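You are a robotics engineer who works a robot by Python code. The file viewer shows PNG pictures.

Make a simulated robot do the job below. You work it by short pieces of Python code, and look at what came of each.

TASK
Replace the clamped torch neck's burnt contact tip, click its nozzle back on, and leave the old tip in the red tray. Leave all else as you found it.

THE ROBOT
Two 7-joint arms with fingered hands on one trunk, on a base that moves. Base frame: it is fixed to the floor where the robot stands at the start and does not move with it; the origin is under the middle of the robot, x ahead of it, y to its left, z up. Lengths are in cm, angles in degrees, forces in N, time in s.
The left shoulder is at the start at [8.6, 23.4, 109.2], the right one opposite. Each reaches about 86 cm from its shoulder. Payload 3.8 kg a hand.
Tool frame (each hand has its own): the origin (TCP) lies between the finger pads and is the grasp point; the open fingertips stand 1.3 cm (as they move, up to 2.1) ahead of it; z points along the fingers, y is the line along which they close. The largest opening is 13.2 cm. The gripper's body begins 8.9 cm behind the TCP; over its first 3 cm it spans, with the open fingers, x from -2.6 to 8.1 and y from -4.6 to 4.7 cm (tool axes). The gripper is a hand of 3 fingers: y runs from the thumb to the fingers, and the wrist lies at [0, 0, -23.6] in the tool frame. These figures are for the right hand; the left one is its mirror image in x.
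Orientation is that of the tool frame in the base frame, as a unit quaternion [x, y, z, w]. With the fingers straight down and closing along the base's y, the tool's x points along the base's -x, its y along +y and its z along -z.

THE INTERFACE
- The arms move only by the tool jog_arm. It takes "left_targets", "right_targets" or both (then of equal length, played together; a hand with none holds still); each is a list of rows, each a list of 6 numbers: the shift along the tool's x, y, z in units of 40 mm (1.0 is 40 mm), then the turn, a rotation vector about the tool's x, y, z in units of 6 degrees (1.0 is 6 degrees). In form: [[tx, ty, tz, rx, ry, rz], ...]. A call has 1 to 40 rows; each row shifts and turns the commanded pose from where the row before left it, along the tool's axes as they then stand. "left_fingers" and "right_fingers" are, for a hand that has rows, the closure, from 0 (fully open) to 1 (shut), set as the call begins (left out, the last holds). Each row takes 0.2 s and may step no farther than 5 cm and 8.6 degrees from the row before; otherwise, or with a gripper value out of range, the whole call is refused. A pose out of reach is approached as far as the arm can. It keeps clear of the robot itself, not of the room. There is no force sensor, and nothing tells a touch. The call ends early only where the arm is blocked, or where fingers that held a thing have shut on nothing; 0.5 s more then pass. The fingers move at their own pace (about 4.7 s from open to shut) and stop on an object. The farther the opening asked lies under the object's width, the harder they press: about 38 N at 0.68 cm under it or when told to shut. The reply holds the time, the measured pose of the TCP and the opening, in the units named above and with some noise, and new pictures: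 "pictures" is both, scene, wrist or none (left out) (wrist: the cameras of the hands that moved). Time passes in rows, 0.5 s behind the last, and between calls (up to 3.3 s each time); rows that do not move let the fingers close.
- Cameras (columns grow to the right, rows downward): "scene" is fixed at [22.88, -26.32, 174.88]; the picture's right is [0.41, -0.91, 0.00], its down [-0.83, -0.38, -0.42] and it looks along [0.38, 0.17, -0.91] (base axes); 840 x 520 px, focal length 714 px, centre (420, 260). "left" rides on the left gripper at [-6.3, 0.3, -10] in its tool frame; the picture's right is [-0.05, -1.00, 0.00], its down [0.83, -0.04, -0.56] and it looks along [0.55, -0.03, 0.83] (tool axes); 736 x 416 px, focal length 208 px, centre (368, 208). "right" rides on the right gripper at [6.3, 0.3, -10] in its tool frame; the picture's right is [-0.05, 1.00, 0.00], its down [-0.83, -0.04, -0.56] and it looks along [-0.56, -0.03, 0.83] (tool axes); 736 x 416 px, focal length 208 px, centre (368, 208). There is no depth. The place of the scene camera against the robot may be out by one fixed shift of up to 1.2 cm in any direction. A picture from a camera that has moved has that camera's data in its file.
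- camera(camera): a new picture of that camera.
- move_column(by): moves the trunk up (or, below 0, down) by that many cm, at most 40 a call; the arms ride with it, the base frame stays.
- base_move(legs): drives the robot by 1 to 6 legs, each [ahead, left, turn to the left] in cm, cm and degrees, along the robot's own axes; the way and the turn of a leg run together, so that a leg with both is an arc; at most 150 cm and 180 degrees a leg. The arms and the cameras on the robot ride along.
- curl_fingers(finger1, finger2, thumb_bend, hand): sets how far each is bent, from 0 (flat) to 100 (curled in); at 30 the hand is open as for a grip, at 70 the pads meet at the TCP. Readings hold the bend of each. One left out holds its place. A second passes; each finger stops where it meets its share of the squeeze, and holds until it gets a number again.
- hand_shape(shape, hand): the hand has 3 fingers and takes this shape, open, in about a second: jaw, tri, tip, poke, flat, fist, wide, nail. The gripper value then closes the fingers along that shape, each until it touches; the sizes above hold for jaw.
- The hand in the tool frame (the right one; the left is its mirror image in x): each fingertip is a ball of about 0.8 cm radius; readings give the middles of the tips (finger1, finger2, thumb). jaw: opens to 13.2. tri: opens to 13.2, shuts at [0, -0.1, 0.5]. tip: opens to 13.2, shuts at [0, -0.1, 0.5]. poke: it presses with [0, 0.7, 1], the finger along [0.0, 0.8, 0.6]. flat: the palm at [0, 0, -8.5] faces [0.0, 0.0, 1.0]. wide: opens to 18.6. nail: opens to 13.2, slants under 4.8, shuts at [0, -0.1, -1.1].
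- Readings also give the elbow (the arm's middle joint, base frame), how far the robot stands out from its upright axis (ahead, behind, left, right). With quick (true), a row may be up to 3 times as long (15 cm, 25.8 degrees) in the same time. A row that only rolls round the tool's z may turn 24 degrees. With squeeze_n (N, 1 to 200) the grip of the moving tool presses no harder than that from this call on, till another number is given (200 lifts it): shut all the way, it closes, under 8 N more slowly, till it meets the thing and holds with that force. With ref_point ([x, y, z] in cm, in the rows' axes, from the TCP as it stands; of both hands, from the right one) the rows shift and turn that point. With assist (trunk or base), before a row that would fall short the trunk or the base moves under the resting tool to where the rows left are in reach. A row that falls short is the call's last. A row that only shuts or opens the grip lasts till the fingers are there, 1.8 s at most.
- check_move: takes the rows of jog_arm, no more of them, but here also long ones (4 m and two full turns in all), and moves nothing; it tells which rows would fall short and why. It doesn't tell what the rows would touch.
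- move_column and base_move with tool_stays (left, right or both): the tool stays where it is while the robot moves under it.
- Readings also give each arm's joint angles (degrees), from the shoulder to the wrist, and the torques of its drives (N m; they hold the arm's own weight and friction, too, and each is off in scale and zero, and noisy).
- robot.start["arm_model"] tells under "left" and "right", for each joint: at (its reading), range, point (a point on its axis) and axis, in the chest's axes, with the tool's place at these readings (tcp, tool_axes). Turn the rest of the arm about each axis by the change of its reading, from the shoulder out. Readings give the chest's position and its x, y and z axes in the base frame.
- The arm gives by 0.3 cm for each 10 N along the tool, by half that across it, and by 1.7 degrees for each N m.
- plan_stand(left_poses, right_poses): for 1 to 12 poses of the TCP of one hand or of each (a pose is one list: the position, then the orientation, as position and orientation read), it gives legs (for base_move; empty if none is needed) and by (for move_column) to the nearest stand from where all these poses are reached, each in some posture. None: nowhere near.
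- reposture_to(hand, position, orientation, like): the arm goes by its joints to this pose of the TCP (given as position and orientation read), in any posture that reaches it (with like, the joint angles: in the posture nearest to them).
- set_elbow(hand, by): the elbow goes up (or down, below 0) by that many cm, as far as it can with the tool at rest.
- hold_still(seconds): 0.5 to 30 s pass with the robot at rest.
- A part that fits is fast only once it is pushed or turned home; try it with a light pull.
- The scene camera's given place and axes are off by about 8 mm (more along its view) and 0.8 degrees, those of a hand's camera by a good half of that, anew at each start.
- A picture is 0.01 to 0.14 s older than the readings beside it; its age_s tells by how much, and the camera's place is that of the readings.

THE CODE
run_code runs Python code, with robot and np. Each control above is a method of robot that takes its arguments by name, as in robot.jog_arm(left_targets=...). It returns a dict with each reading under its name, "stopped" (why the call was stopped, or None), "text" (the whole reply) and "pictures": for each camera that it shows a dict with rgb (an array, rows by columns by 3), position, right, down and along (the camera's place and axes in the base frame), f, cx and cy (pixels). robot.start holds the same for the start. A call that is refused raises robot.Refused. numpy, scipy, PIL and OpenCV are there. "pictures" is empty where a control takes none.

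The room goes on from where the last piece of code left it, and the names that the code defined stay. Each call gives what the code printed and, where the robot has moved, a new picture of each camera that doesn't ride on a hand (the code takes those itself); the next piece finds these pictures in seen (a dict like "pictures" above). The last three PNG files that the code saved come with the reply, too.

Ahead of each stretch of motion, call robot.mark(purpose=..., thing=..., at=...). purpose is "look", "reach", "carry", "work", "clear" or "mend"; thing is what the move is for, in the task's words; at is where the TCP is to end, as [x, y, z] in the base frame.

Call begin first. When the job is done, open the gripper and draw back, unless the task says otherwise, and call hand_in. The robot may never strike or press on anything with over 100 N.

Request:
begin()

```text
The code runs in /workdir/runs/start0.
time: 0.0
left_position: [51.22, 14.07, 106.56]
left_orientation: [0.0, 1.0, -0.001, -0.001]
left_finger_gap: 13.15
left_shape: jaw
left_bend: [30.0, 30.0, 30.0]
left_fingertips: [[-1.15, 7.41, 0.45], [1.18, 7.46, 0.5], [0.05, -7.49, 0.37]]
left_joint angles: [119.8, 56.7, -54.7, 88.9, -77.3, 114.7, -26.0]
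left_joint torques: [14.97, 3.64, 5.56, -0.73, 0.03, -0.01, 0.07]
left_elbow: [37.04, 36.73, 117.2]
right_position: [29.89, -22.15, 112.76]
right_orientation: [-0.001, 1.0, 0.0, 0.0]
right_finger_gap: 13.18
right_shape: jaw
right_bend: [30.0, 30.0, 30.0]
right_fingertips: [[1.22, 7.39, 0.53], [-1.16, 7.38, 0.47], [0.01, -7.51, 0.43]]
right_joint angles: [34.3, 141.2, 30.5, 117.7, -29.6, 91.8, 139.7]
right_joint torques: [4.12, 6.75, 2.53, -5.2, -0.01, 0.05, -0.04]
right_elbow: [9.59, -43.79, 132.76]
trunk travel left (down, up): [-38.3, 9.9]
robot x, y, heading: [-0.01, 0.08, 0.3]
stands out: [59.9, 28.0, 44.4, 51.5]
chest position: [3.77, 0.01, 108.17]
chest axes: [[0.8995, 0.0, -0.4369], [0.0, 1.0, 0.0], [0.4369, 0.0, 0.8995]]
at 0 s; pictures: scene
```

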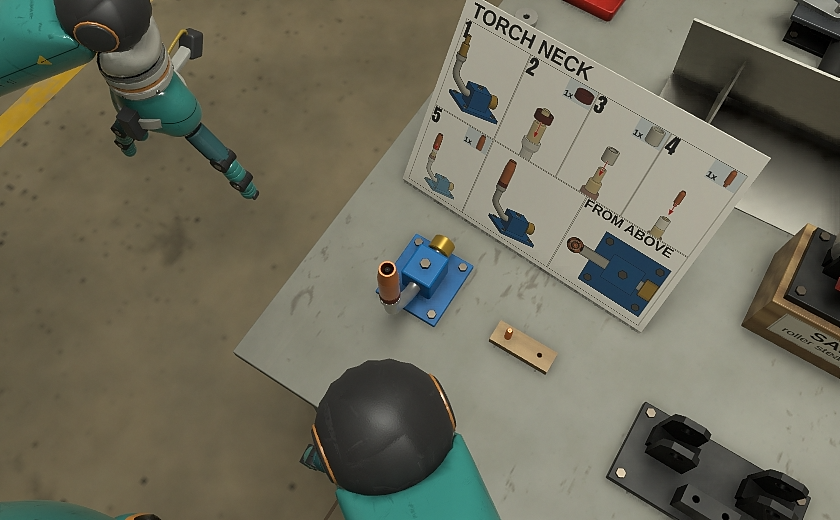

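```python
from PIL import Image
import json
print({k:v for k,v in robot.start.items() if k not in('pictures','text')})
def save(p,name,crop=None,s=1):
    im=Image.fromarray(np.array(p['rgb']).astype(np.uint8))
    if crop: im=im.crop(crop)
    if s!=1: im=im.resize((int(im.width*s),int(im.height*s)),Image.LANCZOS)
    im.save(name)
P={}
for c in ['scene','left','right']:
    r=robot.camera(camera=c)
    P[c]=r['pictures'][c]
    print(c,{k:v for k,v in P[c].items() if k!='rgb'})
save(P['scene'],'a.png',(390,0,790,340),3.5)
save(P['left'],'l.png',None,2)
save(P['right'],'r.png',None,2)
```

```text
{'stopped': None, 'time': 0.0, 'left_position': [51.22, 14.07, 106.56], 'left_orientation': [0.0, 1.0, -0.001, -0.001], 'left_finger_gap': 13.15, 'left_shape': 'jaw', 'left_bend': [30.0, 30.0, 30.0], 'left_fingertips': [[-1.15, 7.41, 0.45], [1.18, 7.46, 0.5], [0.05, -7.49, 0.37]], 'left_joint angles': [119.8, 56.7, -54.7, 88.9, -77.3, 114.7, -26.0], 'left_joint torques': [14.97, 3.64, 5.56, -0.73, 0.03, -0.01, 0.07], 'left_elbow': [37.04, 36.73, 117.2], 'right_position': [29.89, -22.15, 112.76], 'right_orientation': [-0.001, 1.0, 0.0, 0.0], 'right_finger_gap': 13.18, 'right_shape': 'jaw', 'right_bend': [30.0, 30.0, 30.0], 'right_fingertips': [[1.22, 7.39, 0.53], [-1.16, 7.38, 0.47], [0.01, -7.51, 0.43]], 'right_joint angles': [34.3, 141.2, 30.5, 117.7, -29.6, 91.8, 139.7], 'right_joint torques': [4.12, 6.75, 2.53, -5.2, -0.01, 0.05, -0.04], 'right_elbow': [9.59, -43.79, 132.76], 'trunk travel left (down, up)': [-38.3, 9.9], 'robot x, y, heading': [-0.01, 0.08, 0.3], 'stands out': [59.9, 28.0, 44.4, 51.5], 'chest position': [3.77, 0.01, 108.17], 'chest axes': [[0.8995, 0.0, -0.4369], [0.0, 1.0, 0.0], [0.4369, 0.0, 0.8995]], 'arm_model': {'left': {'at': [119.81, 56.74, -54.69, 88.94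, -77.26, 114.71, -25.97], 'range': [[-66.0, 170.0], [-23.0, 147.0], [-147.0, 147.0], [2.0, 144.0], [-164.0, 164.0], [-115.0, 115.0], [-172.0, 172.0]], 'point': [[2.0, 17.39, 0.0], [3.77, 23.39, 2.92], [10.24, 28.18, 8.28], [25.82, 36.91, 22.39], [29.47, 30.64, 29.24], [33.03, 14.12, 40.37], [35.42, 14.12, 35.42]], 'axis': [[0.0, -0.9553, -0.2955], [-0.4971, -0.2564, 0.8289], [-0.669, -0.4951, -0.5543], [0.725, -0.2706, -0.6333], [-0.1758, 0.8164, -0.5501], [0.8094, 0.438, 0.3912], [-0.4356, 0.0008, 0.9002]], 'slides': [False, False, False, False, False, False, False], 'tcp': [43.32, 14.1, 19.09], 'tool_axes': [[-0.9002, 0.0, -0.4356], [0.0003, 1.0, -0.0008], [0.4356, -0.0008, -0.9002]]}, 'right': {'at': [34.28, 141.17, 30.45, 117.74, -29.58, 91.77, 139.74], 'range': [[-66.0, 170.0], [-23.0, 147.0], [-147.0, 147.0], [2.0, 144.0], [-164.0, 164.0], [-115.0, 115.0], [-172.0, 172.0]], 'point': [[2.0, -17.39, 0.0], [3.15, -24.19, 0.34], [0.1, -30.53, 6.98], [-5.59, -43.8, 24.57], [-0.36, -37.54, 30.3], [11.12, -22.11, 36.59], [13.53, -22.11, 31.65]], 'axis': [[0.0, -0.9553, 0.2955], [-0.8263, -0.1665, -0.5381], [-0.3148, -0.6557, 0.6863], [-0.8214, 0.5505, 0.1492], [0.5675, 0.7625, 0.3107], [-0.686, 0.6465, -0.3337], [0.4376, 0.0002, -0.8992]], 'slides': [False, False, False, False, False, False, False], 'tcp': [21.47, -22.11, 15.34], 'tool_axes': [[-0.8992, 0.0003, -0.4376], [0.0002, 1.0, 0.0003], [0.4376, 0.0002, -0.8992]]}}}
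scene {'position': array([ 22.88, -26.32, 174.88]), 'right': array([ 0.4144, -0.9101,  0.    ]), 'down': array([-0.8277, -0.3769, -0.4158]), 'along': array([ 0.3784,  0.1723, -0.9095]), 'f': 714.3, 'cx': 420.0, 'cy': 260.0, 'age_s': 0.082}
left {'position': array([ 57.54,  14.49, 116.6 ]), 'right': array([ 5.120e-02, -9.986e-01, -8.000e-04]), 'down': array([-0.8299, -0.043 ,  0.5563]), 'along': array([-0.5556, -0.0279, -0.831 ]), 'f': 207.9, 'cx': 368.0, 'cy': 208.0, 'age_s': 0.05}
right {'position': array([ 23.67, -21.79, 122.69]), 'right': array([ 5.420e-02,  9.985e-01, -3.000e-04]), 'down': array([ 0.8301, -0.0449,  0.5559]), 'along': array([ 0.5551, -0.0304, -0.8312]), 'f': 207.9, 'cx': 368.0, 'cy': 208.0, 'age_s': 0.036}
at 0 s; pictures: a.png, l.png, r.png
```

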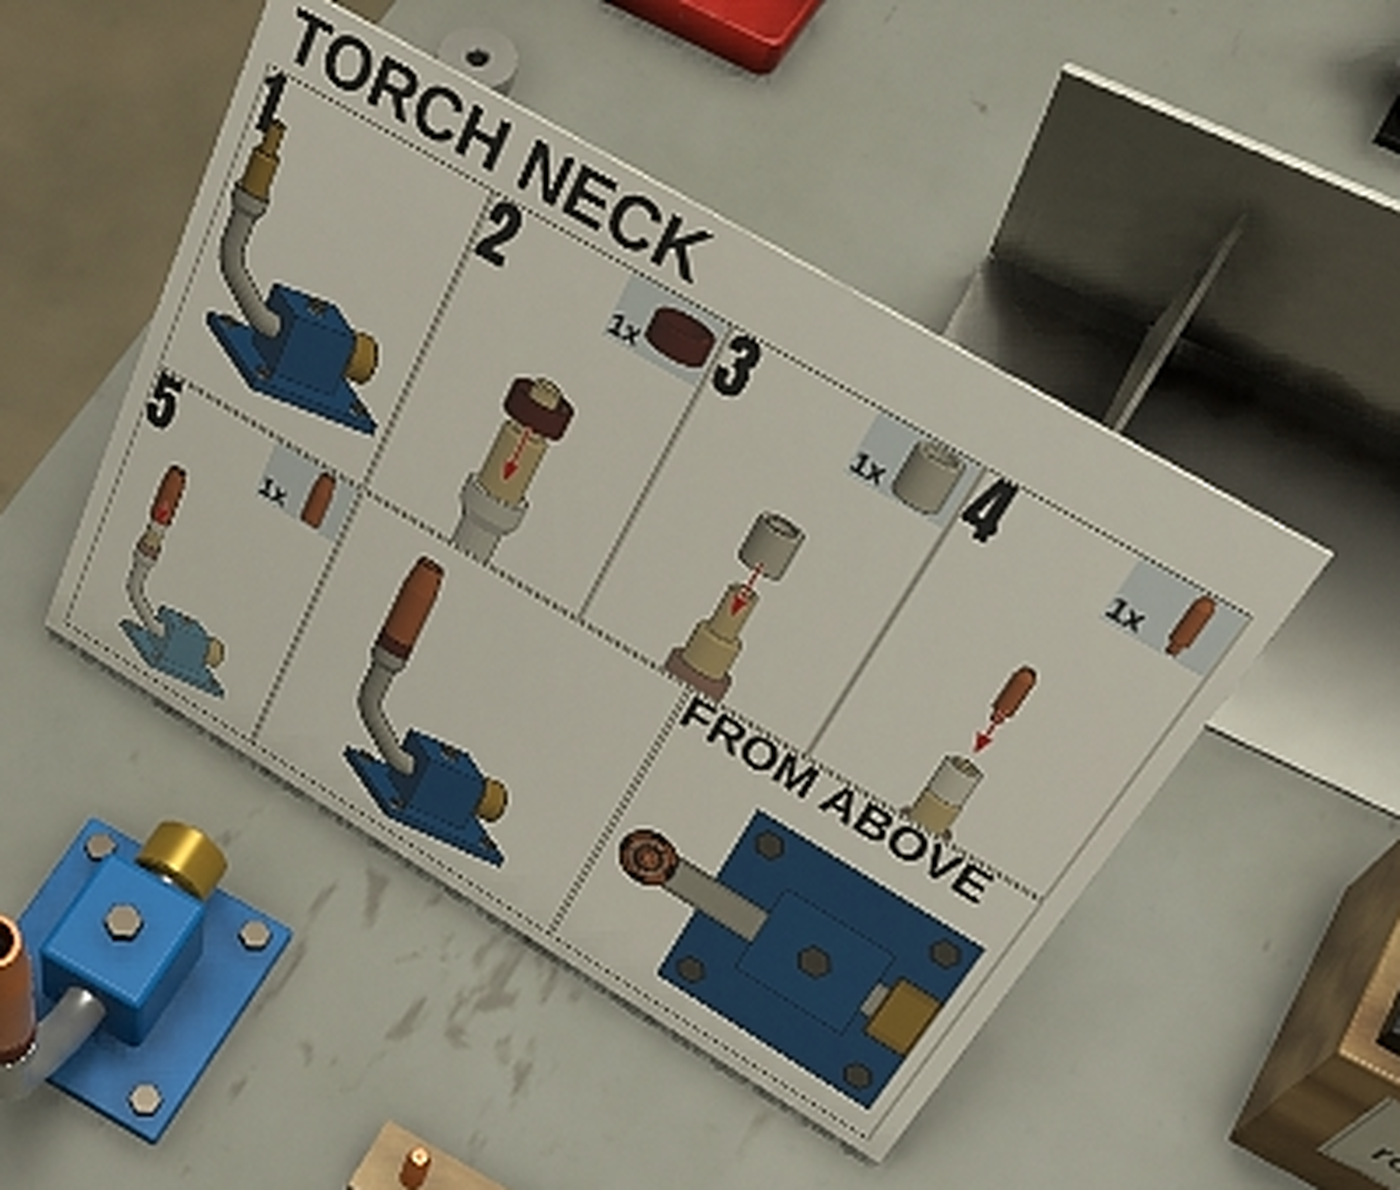

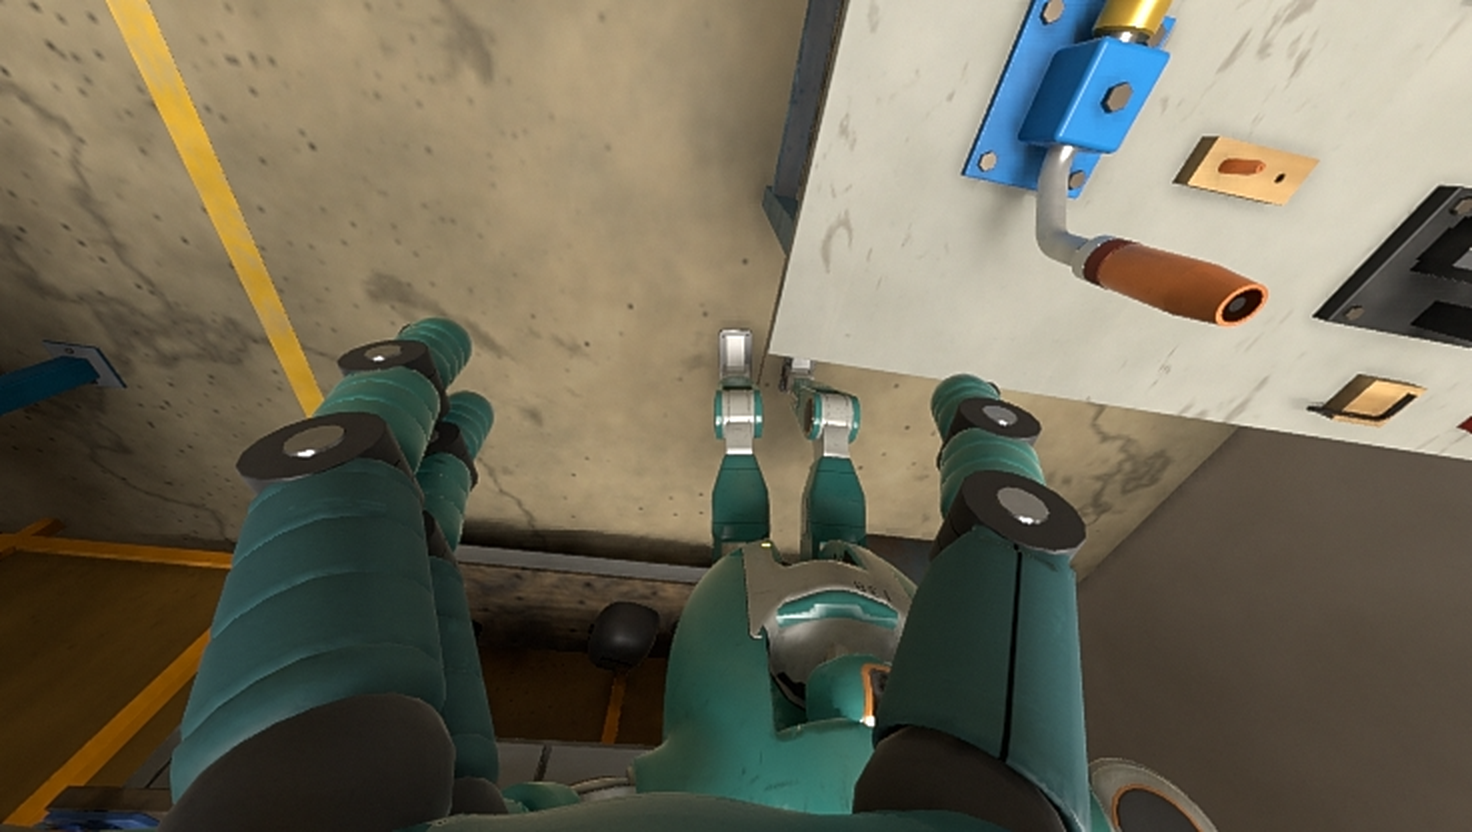

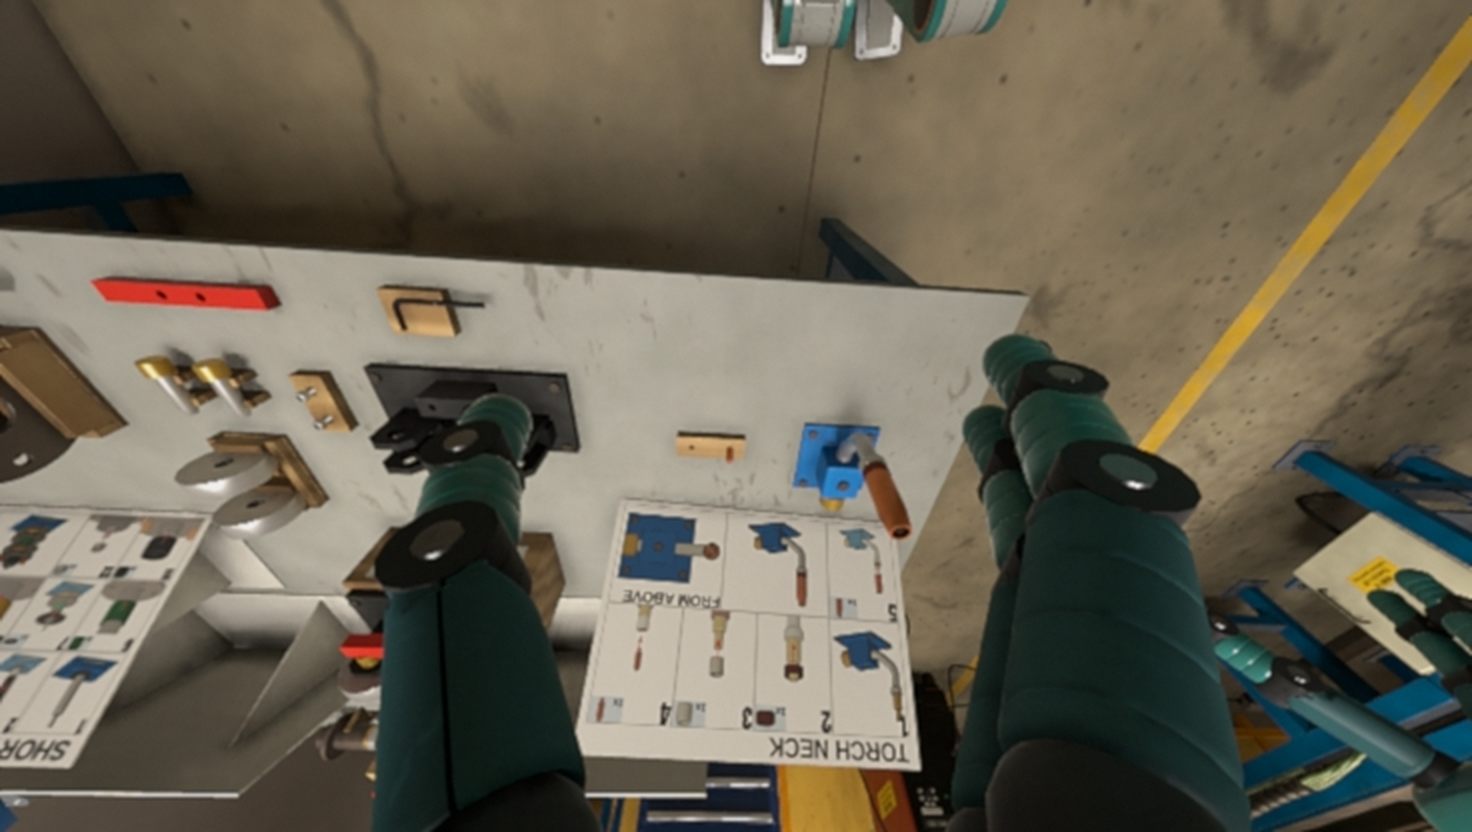

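```python
def avg(c,n=6):
    ps=[robot.camera(camera=c)['pictures'][c] for i in range(n)]
    p=dict(ps[0]); p['rgb']=np.mean([np.array(q['rgb'],float) for q in ps],0)
    for k in('position','right','down','along'): p[k]=np.mean([q[k] for q in ps],0)
    return p
P={c:avg(c,4) for c in ['scene','left','right']}
save(P['scene'],'a.png',(360,220,570,390),7)
save(P['left'],'l.png',(470,0,680,180),7)
save(P['right'],'r.png',(325,195,475,285),10)
```

```text
at 0 s; pictures: a.png, l.png, r.png
```

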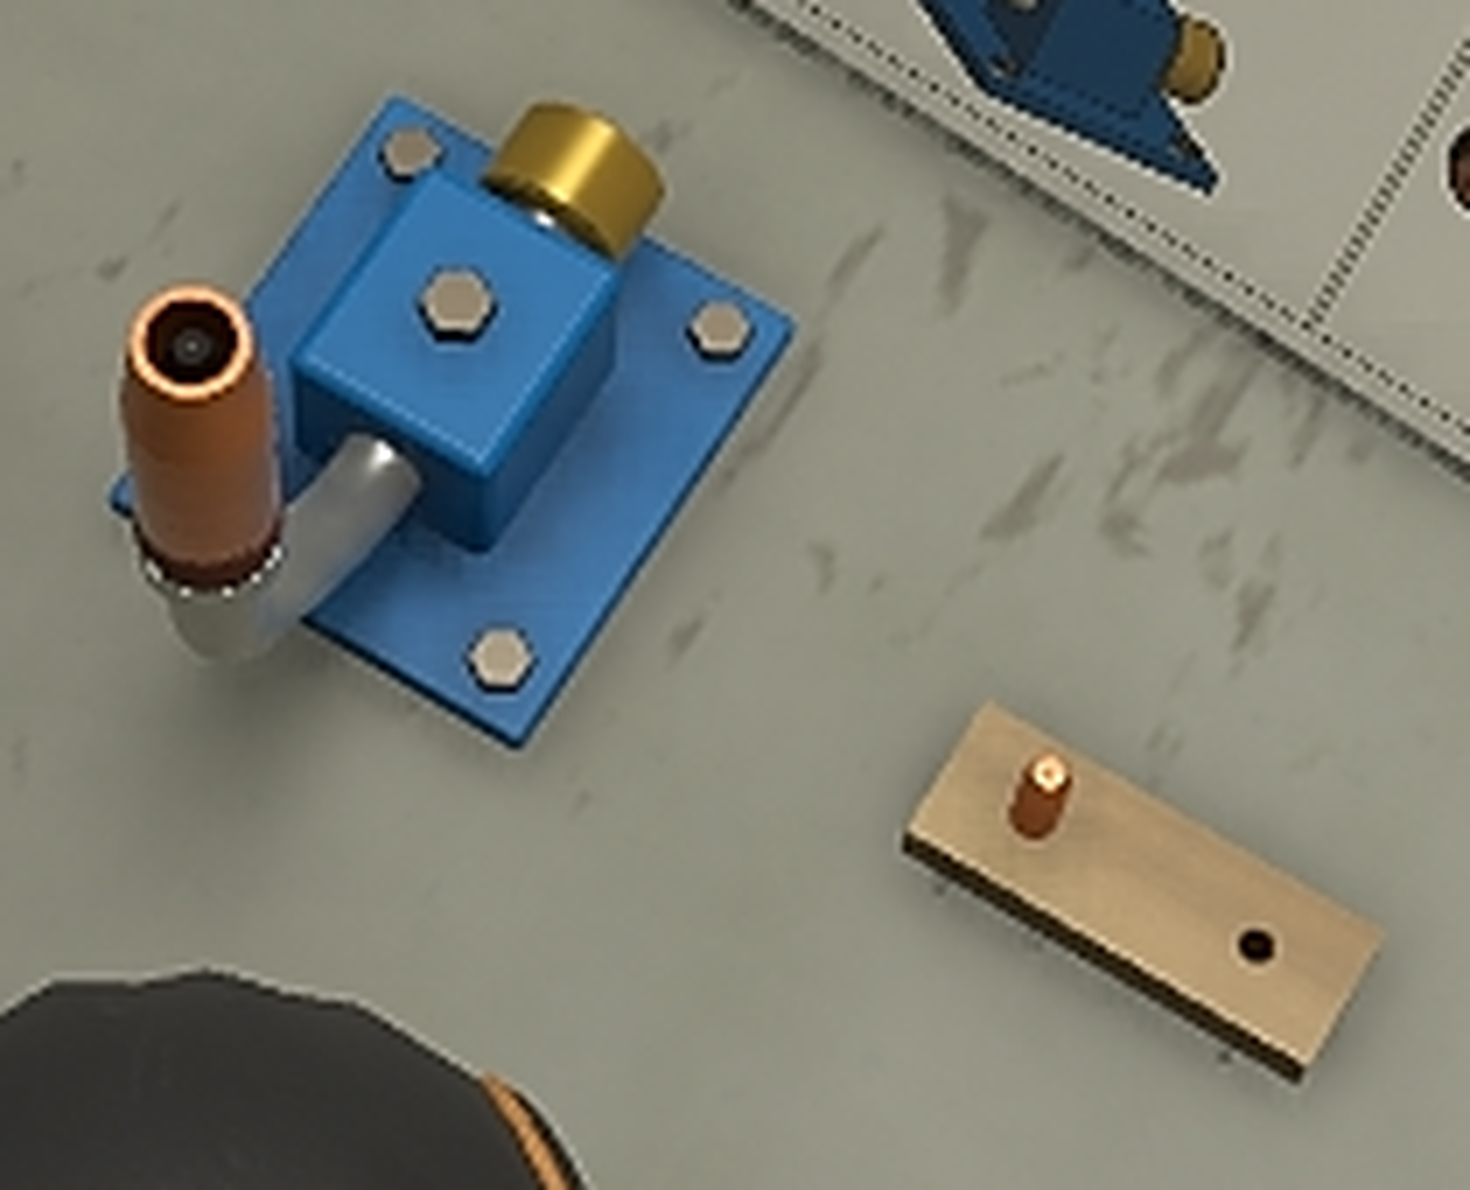

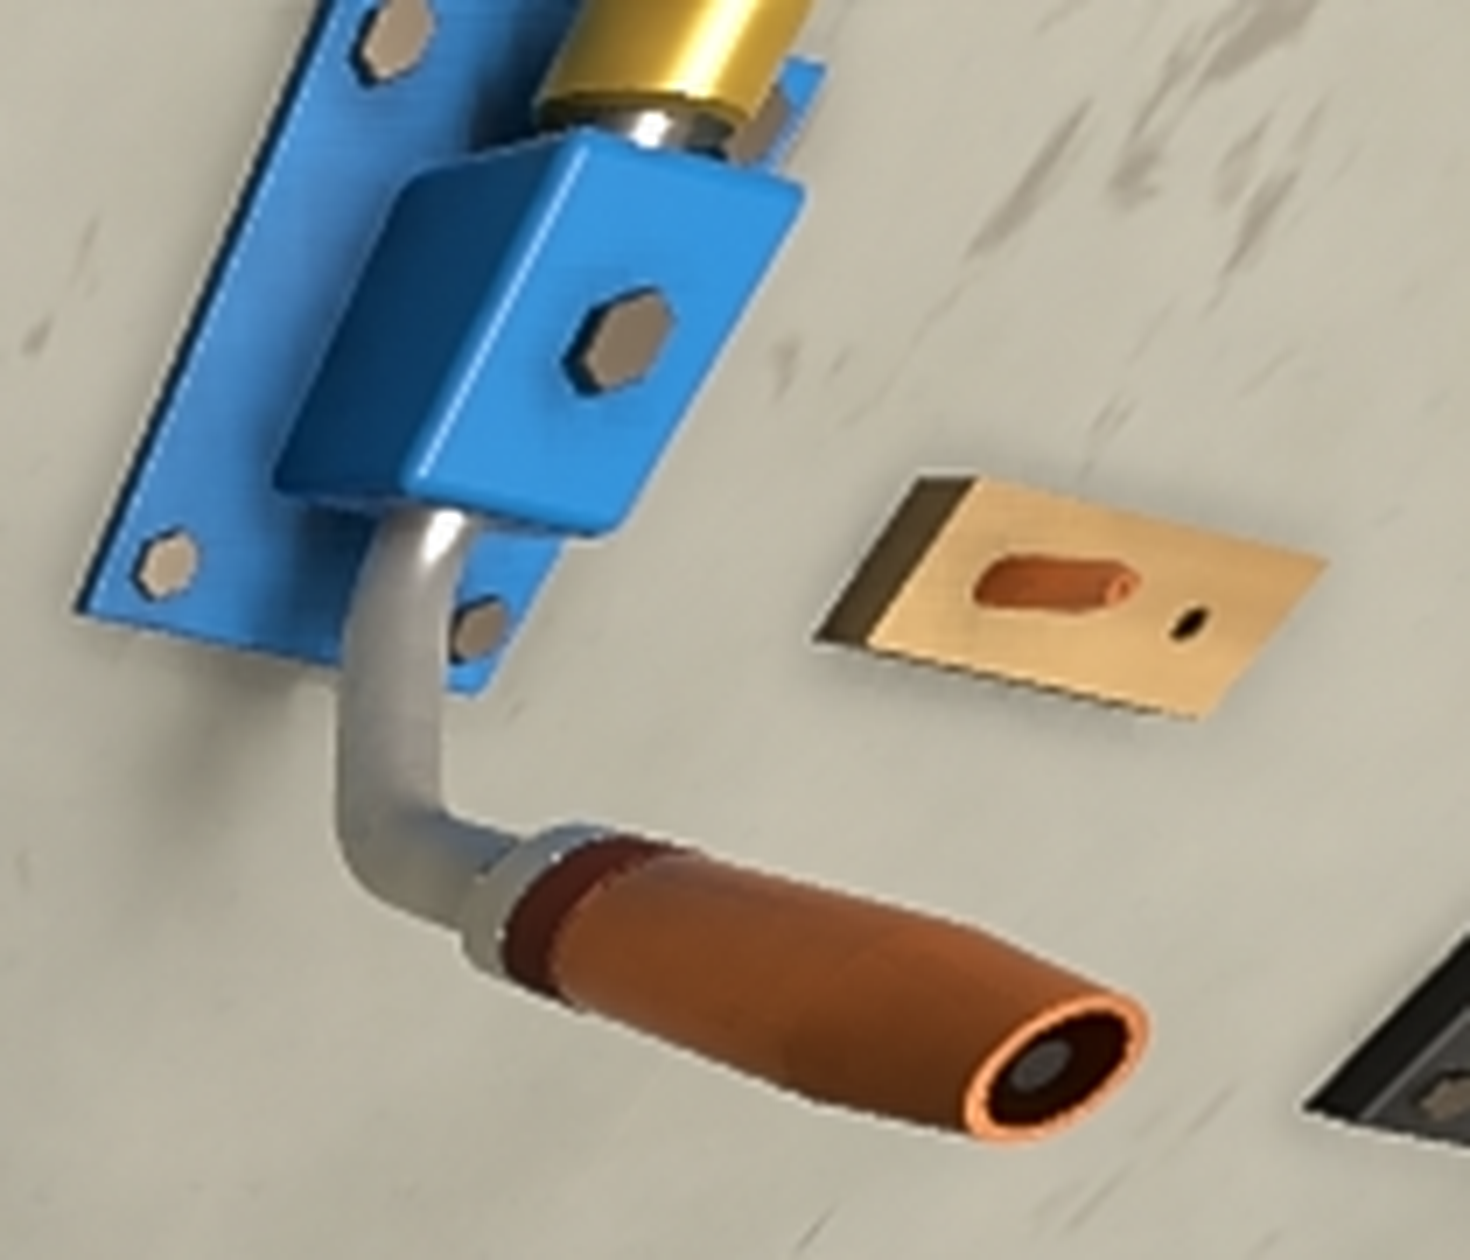

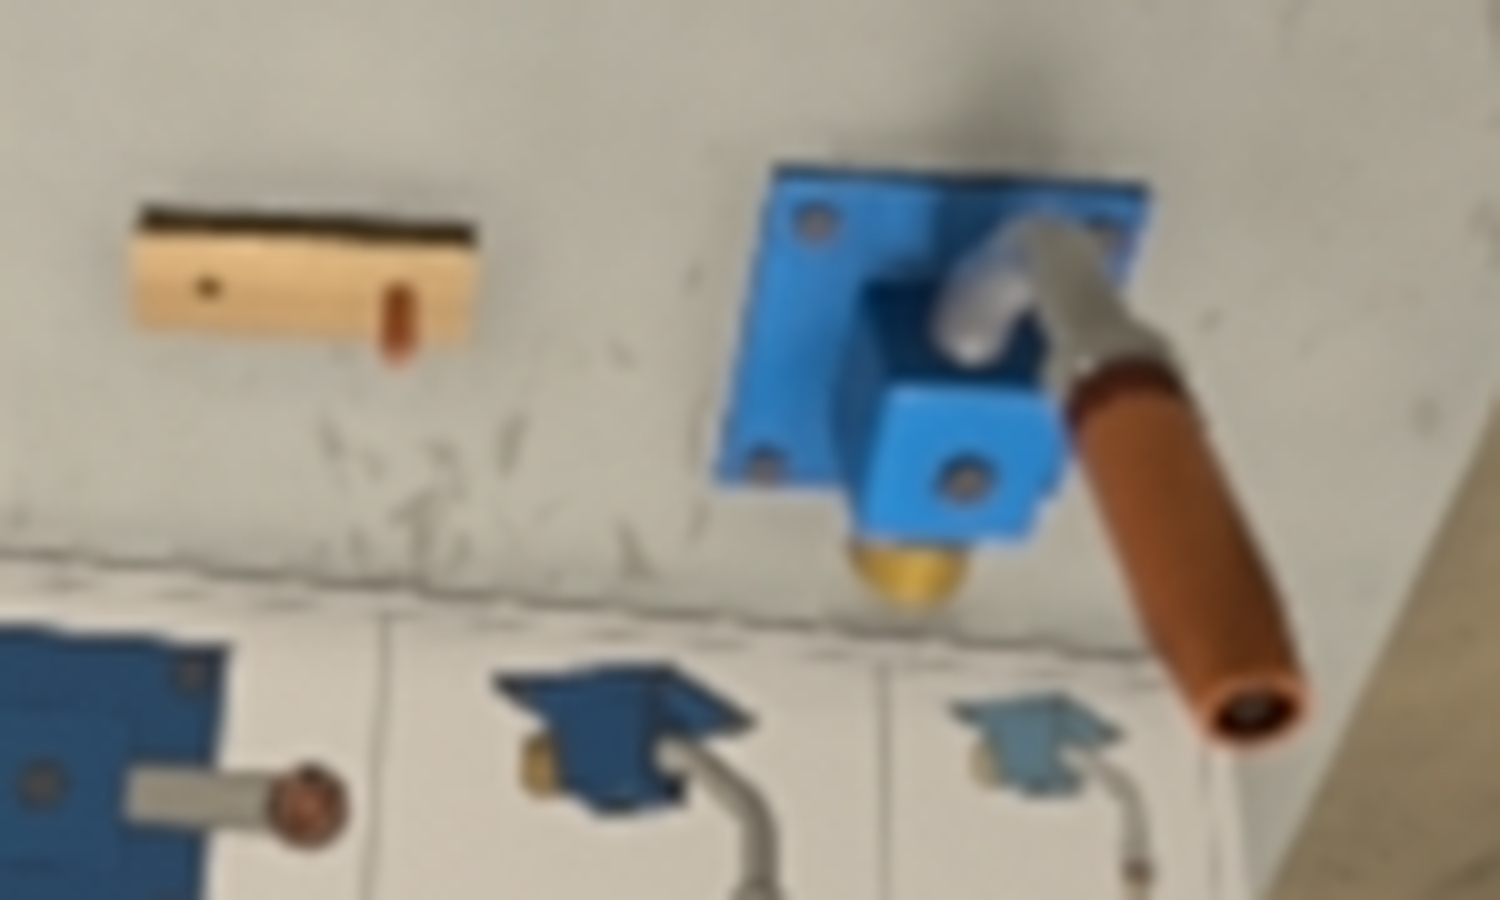

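```python
from scipy.spatial.transform import Rotation as R
from scipy.optimize import least_squares
np.set_printoptions(precision=3,suppress=True)
def ray(p,uv):
    d=np.array(p['along'])+np.array(p['right'])*(uv[0]-p['cx'])/p['f']+np.array(p['down'])*(uv[1]-p['cy'])/p['f']
    return np.array(p['position'],float),d/np.linalg.norm(d)
def proj(p,X):
    d=np.array(X,float)-p['position']; z=d@p['along']
    return np.array([p['cx']+p['f']*(d@p['right'])/z,p['cy']+p['f']*(d@p['down'])/z]).T
def tri(obs):
    A=np.zeros((3,3));b=np.zeros(3)
    for p,uv in obs:
        o,d=ray(p,uv);M=np.eye(3)-np.outer(d,d);A+=M;b+=M@o
    X=np.linalg.solve(A,b)
    return X,[round(float(np.linalg.norm(np.cross(X-ray(p,uv)[0],ray(p,uv)[1]))),2) for p,uv in obs]
def onz(p,uv,z):
    o,d=ray(p,uv);return o+d*(z-o[2])/d[2]
S=lambda x,y:(360+x/7,220+y/7)
L=lambda x,y:(470+x/7,y/7)
Rr=lambda x,y:(325+x/10,195+y/10)
pts={
'noz_top':dict(scene=S(190,341),left=L(1056,1068),right=Rr(1253,711)),
'bolt_top':dict(scene=S(457,301),left=L(630,340),right=Rr(968,482)),
'bolt_nr':dict(scene=S(501,657),left=L(482,626),right=Rr(817,224)),
'bolt_fl':dict(scene=S(411,152),left=L(396,35)),
'bolt_fr':dict(scene=S(720,328),right=Rr(766,467)),
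'tip_top':dict(scene=S(1048,772),left=L(1124,585),right=Rr(397,355)),
'hole':dict(scene=S(1256,945),left=L(1190,624),right=Rr(208,288)),
'blk_nl':dict(scene=S(904,828),left=L(868,645),right=Rr(479,250)),
'blk_nr':dict(scene=S(1304,1066),left=L(1205,718),right=Rr(134,232)),
'blk_fr':dict(scene=S(1385,933),left=L(1330,560),right=Rr(133,326)),
'blk_fl':dict(scene=S(988,702),left=L(975,479),right=Rr(470,345)),
'tbl_corner':dict(scene=(234,352),left=(384.5,176.5),right=(514.5,147.5)),
'plate_nl':dict(scene=S(108,495),left=L(86,611),right=Rr(1150,198)),
'plate_nr':dict(scene=S(520,738),left=L(478,694),right=Rr(774,178)),
'plate_fr':dict(scene=S(796,322),left=L(828,64),right=Rr(714,484)),
}
for k,v in pts.items():
    print(k,*tri([(P[c],uv) for c,uv in v.items()]), tri([(P[c],uv) for c,uv in v.items() if c!='scene'])[0] if len(v)==3 else '')
# card
for k,a,b in [('card_tr',(771,158),(289,377)),('card_br',(641,332),(310.5,249.5))]:
    print(k,tri([(P['scene'],a),(P['right'],b)]))
```

```text
noz_top [52.428 -8.881 98.216] [0.29, 0.18, 0.43] [52.587 -8.947 98.208]
bolt_top [61.006 -9.909 83.458] [0.19, 0.21, 0.38] [61.123 -9.937 83.447]
bolt_nr [ 56.266 -13.15   78.43 ] [0.3, 0.22, 0.47] [ 56.432 -13.189  78.424]
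bolt_fl [65.83  -6.523 77.991] [0.04, 0.04] 
bolt_fr [ 63.982 -14.555  79.913] [0.09, 0.09] 
tip_top [ 57.712 -24.302  81.175] [0.4, 0.25, 0.54] [ 57.947 -24.34   81.174]
hole [ 57.095 -29.329  78.583] [0.49, 0.35, 0.69] [ 57.37 -29.34  78.61]
blk_nl [ 56.317 -22.055  78.678] [0.4, 0.26, 0.57] [ 56.546 -22.094  78.678]
blk_nr [ 55.195 -31.084  78.585] [0.53, 0.29, 0.64] [ 55.491 -31.112  78.605]
blk_fr [ 58.428 -31.577  78.466] [0.48, 0.31, 0.63] [ 58.696 -31.576  78.5  ]
blk_fl [ 59.548 -22.493  78.569] [0.38, 0.33, 0.59] [ 59.754 -22.454  78.625]
tbl_corner [39.523 10.017 77.311] [0.2, 0.29, 0.47] [39.536  9.917 77.265]
plate_nl [56.194 -4.226 78.032] [0.25, 0.31, 0.55] [56.317 -4.302 77.988]
plate_nr [ 54.955 -14.183  77.979] [0.29, 0.32, 0.58] [ 55.113 -14.238  77.96 ]
plate_fr [ 65.994 -15.608  77.766] [0.26, 0.29, 0.49] [ 66.155 -15.618  77.767]
card_tr (array([ 81.159, -43.872, 104.526]), [0.81, 0.81])
card_br (array([ 65.169, -40.697,  80.17 ]), [0.33, 0.33])
at 0 s; pictures: none, as the robot has not moved
```

```python
from PIL import ImageDraw
rs=[robot.camera(camera='right') for i in range(8)]
print(rs[0].keys())
for r in rs: print(r.get('time'),r.get('right_position'),r.get('right_orientation'),r['pictures']['right']['position'],r.get('right_fingertips'))
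def view(p,name,crop,s,balls=(),pts=(),grid=0):
    im=Image.fromarray(np.clip(np.array(p['rgb']),0,255).astype(np.uint8)).crop(crop)
    im=im.resize((int(im.width*s),int(im.height*s)),Image.BICUBIC);d=ImageDraw.Draw(im)
    T=lambda uv:((uv[0]-crop[0])*s,(uv[1]-crop[1])*s)
    for c,r in balls:
        v=np.array(c)-p['position'];D=np.linalg.norm(v);v/=D
        a=np.cross(v,[0.3,0.5,0.8]);a/=np.linalg.norm(a);b=np.cross(v,a);rr=r*D/np.sqrt(D*D-r*r)
        d.line([T(proj(p,c+rr*(a*np.cos(t)+b*np.sin(t)))) for t in np.linspace(0,2*np.pi,60)],fill=(255,255,0))
    for X in pts:
        u,v=T(proj(p,X) if len(X)==3 else X);d.line([(u-6,v),(u+6,v)],fill=(0,255,0));d.line([(u,v-6),(u,v+6)],fill=(0,255,0))
    if name: im.save(name)
    return im
st=robot.start
for h in['left','right']:
    Rm=R.from_quat(st[h+'_orientation']).as_matrix()
    view(P[h],h+'.png',(150,130,600,300),3.5,balls=[(np.array(st[h+'_position'])+Rm@np.array(t),0.8) for t in st[h+'_fingertips']])
save(P['scene'],'a.png',(570,110,750,250),7)
print(onz(P['scene'],(608,20),78),onz(P['scene'],(563,0),78),onz(P['scene'],(526,16),80))
```

```text
dict_keys(['stopped', 'text', 'taken', 'pictures'])
None None None [ 23.67 -21.79 122.69] None
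None None None [ 23.67 -21.79 122.69] None
None None None [ 23.67 -21.79 122.69] None
None None None [ 23.67 -21.79 122.69] None
None None None [ 23.67 -21.79 122.69] None
None None None [ 23.67 -21.79 122.69] None
None None None [ 23.67 -21.79 122.69] None
None None None [ 23.67 -21.79 122.69] None
[119.228 -18.844  78.   ] [120.333 -10.054  78.   ] [112.217  -5.799  80.   ]
at 0 s; pictures: left.png, right.png, a.png
```

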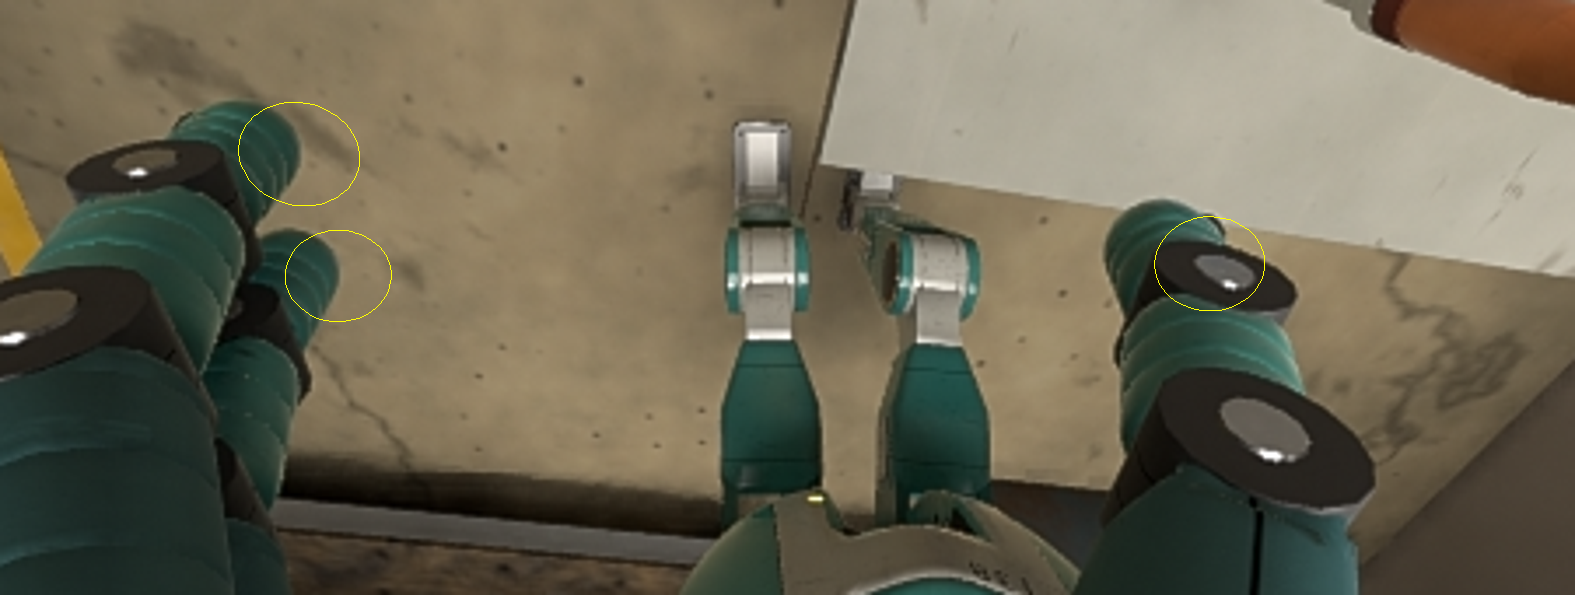

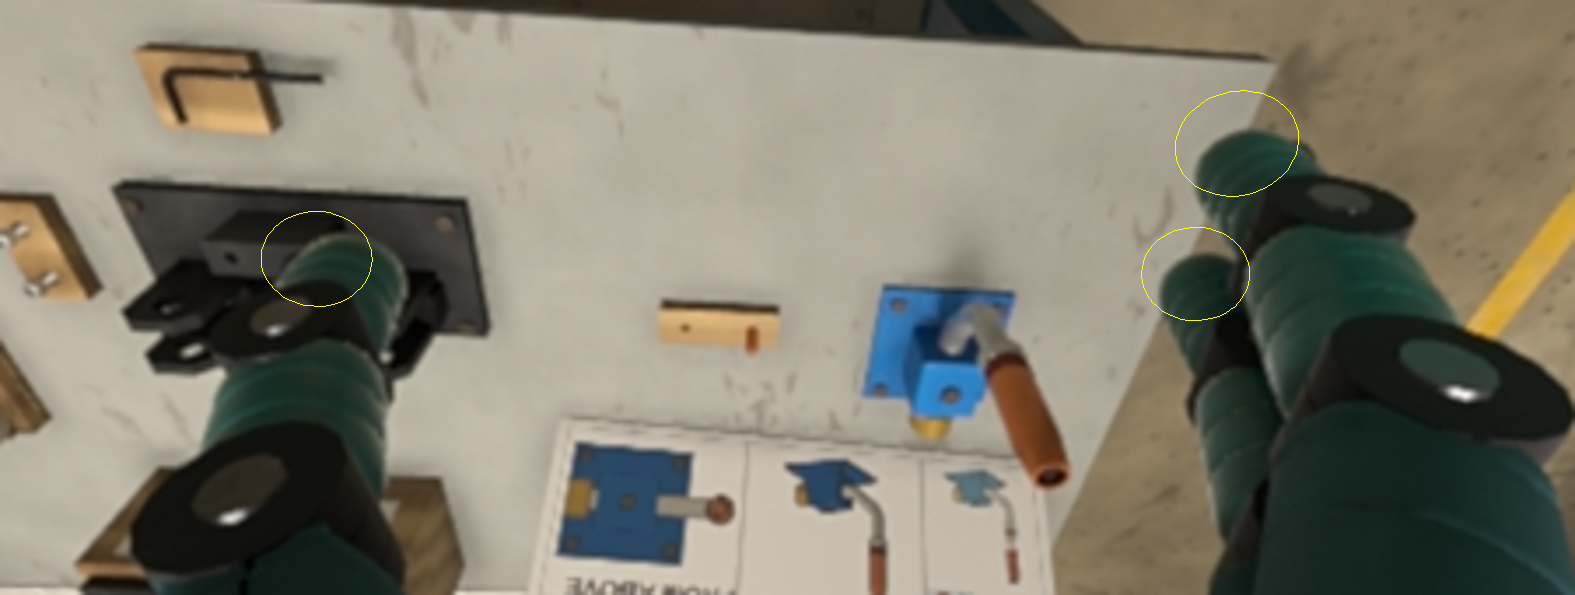

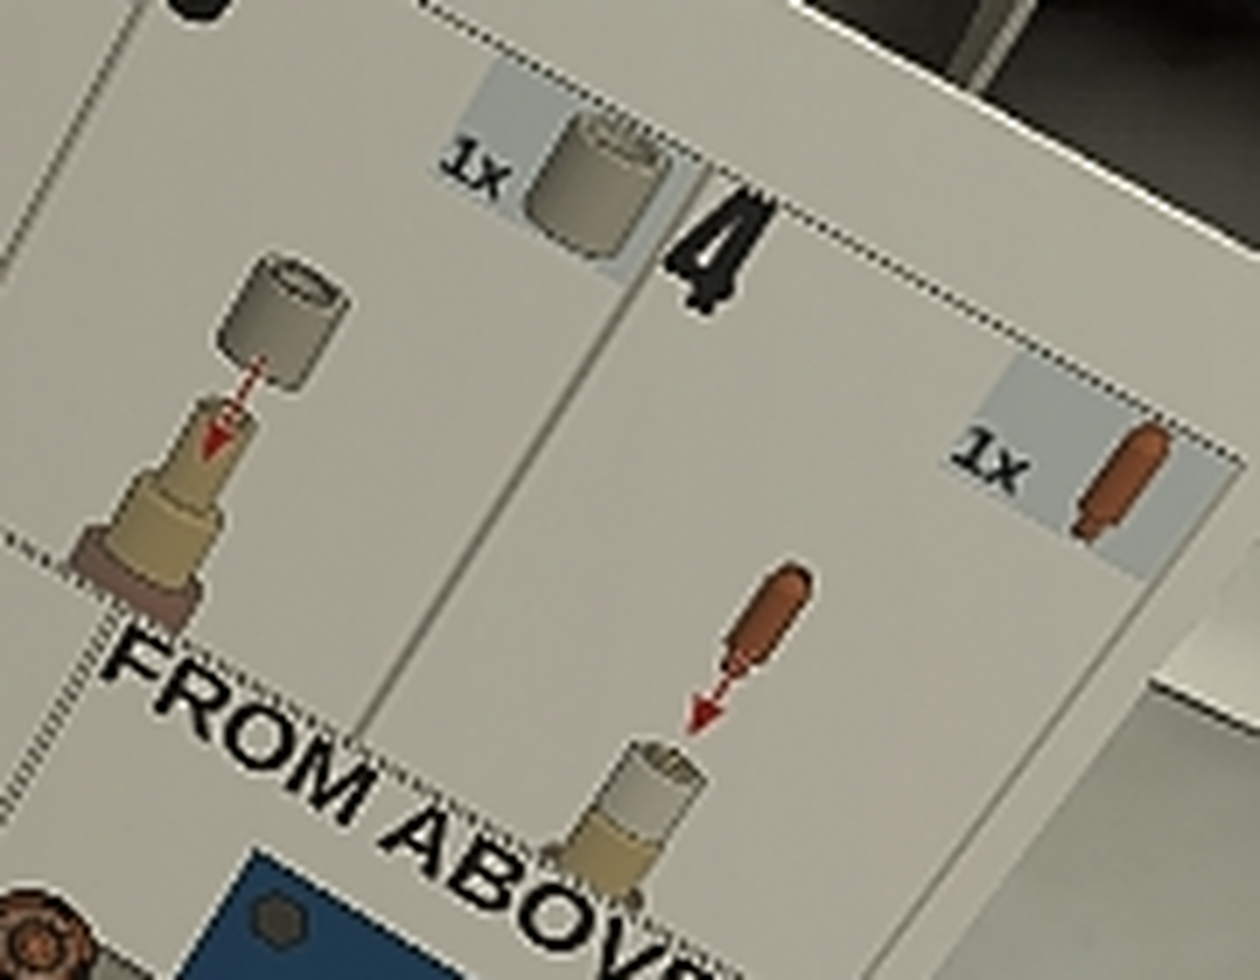

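```python
from scipy.ndimage import map_coordinates, gaussian_filter
def pose(r,h): return np.array(r[h+'_position'],float),R.from_quat(r[h+'_orientation']).as_matrix()
def camR(p): 
    M=np.array([p['right'],p['down'],p['along']]).T;u,_,v=np.linalg.svd(M);return u@v
# nominal mounts
NOM={}
for h in['left','right']:
    t,Rm=pose(st,h); NOM[h]=(Rm.T@(P[h]['position']-t),Rm.T@camR(P[h])); print(h,NOM[h])
NOM['scene']=(np.array(P['scene']['position']),camR(P['scene']))
CAL={c:np.zeros(6) for c in NOM}
def cam(v,cal=None):
    c=v['cam'];x=(cal or CAL)[c];t0,R0=NOM[c]
    t=t0+x[:3];Rc=R0@R.from_rotvec(np.radians(x[3:6])).as_matrix()
    if c!='scene': T,Rm=v['pose'];t=T+Rm@t;Rc=Rm@Rc
    return dict(rgb=v['rgb'],position=t,right=Rc[:,0],down=Rc[:,1],along=Rc[:,2],f=v['f'],cx=v['cx'],cy=v['cy'])
V={}
for c in P:
    V[c[0]+'0']=dict(cam=c,rgb=P[c]['rgb'],f=P[c]['f'],cx=P[c]['cx'],cy=P[c]['cy'])
    if c!='scene': V[c[0]+'0'].update(pose=pose(st,c),tips=np.array(st[c+'_fingertips']))
ims=[]
for k,cr in [('l0',(190,150,260,230)),('l0',(455,175,525,255)),('r0',(210,185,280,265)),('r0',(470,155,540,235))]:
    ims.append(view(cam(V[k]),None,cr,10))
for j in range(2):
    W=Image.new('RGB',(1400,800));W.paste(ims[2*j],(0,0));W.paste(ims[2*j+1],(700,0));W.save(f'f{j}.png')
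save(P['scene'],'a.png',(100,110,280,220),8)
```

```text
left (array([ -6.3  ,   0.4  , -10.053]), array([[-0.051,  0.831,  0.554],
       [-0.999, -0.044, -0.026],
       [ 0.003, -0.555,  0.832]]))
right (array([ 6.219,  0.372, -9.93 ]), array([[-0.056, -0.83 , -0.555],
       [ 0.998, -0.047, -0.031],
       [ 0.   , -0.556,  0.831]]))
at 0 s; pictures: f0.png, f1.png, a.png
```

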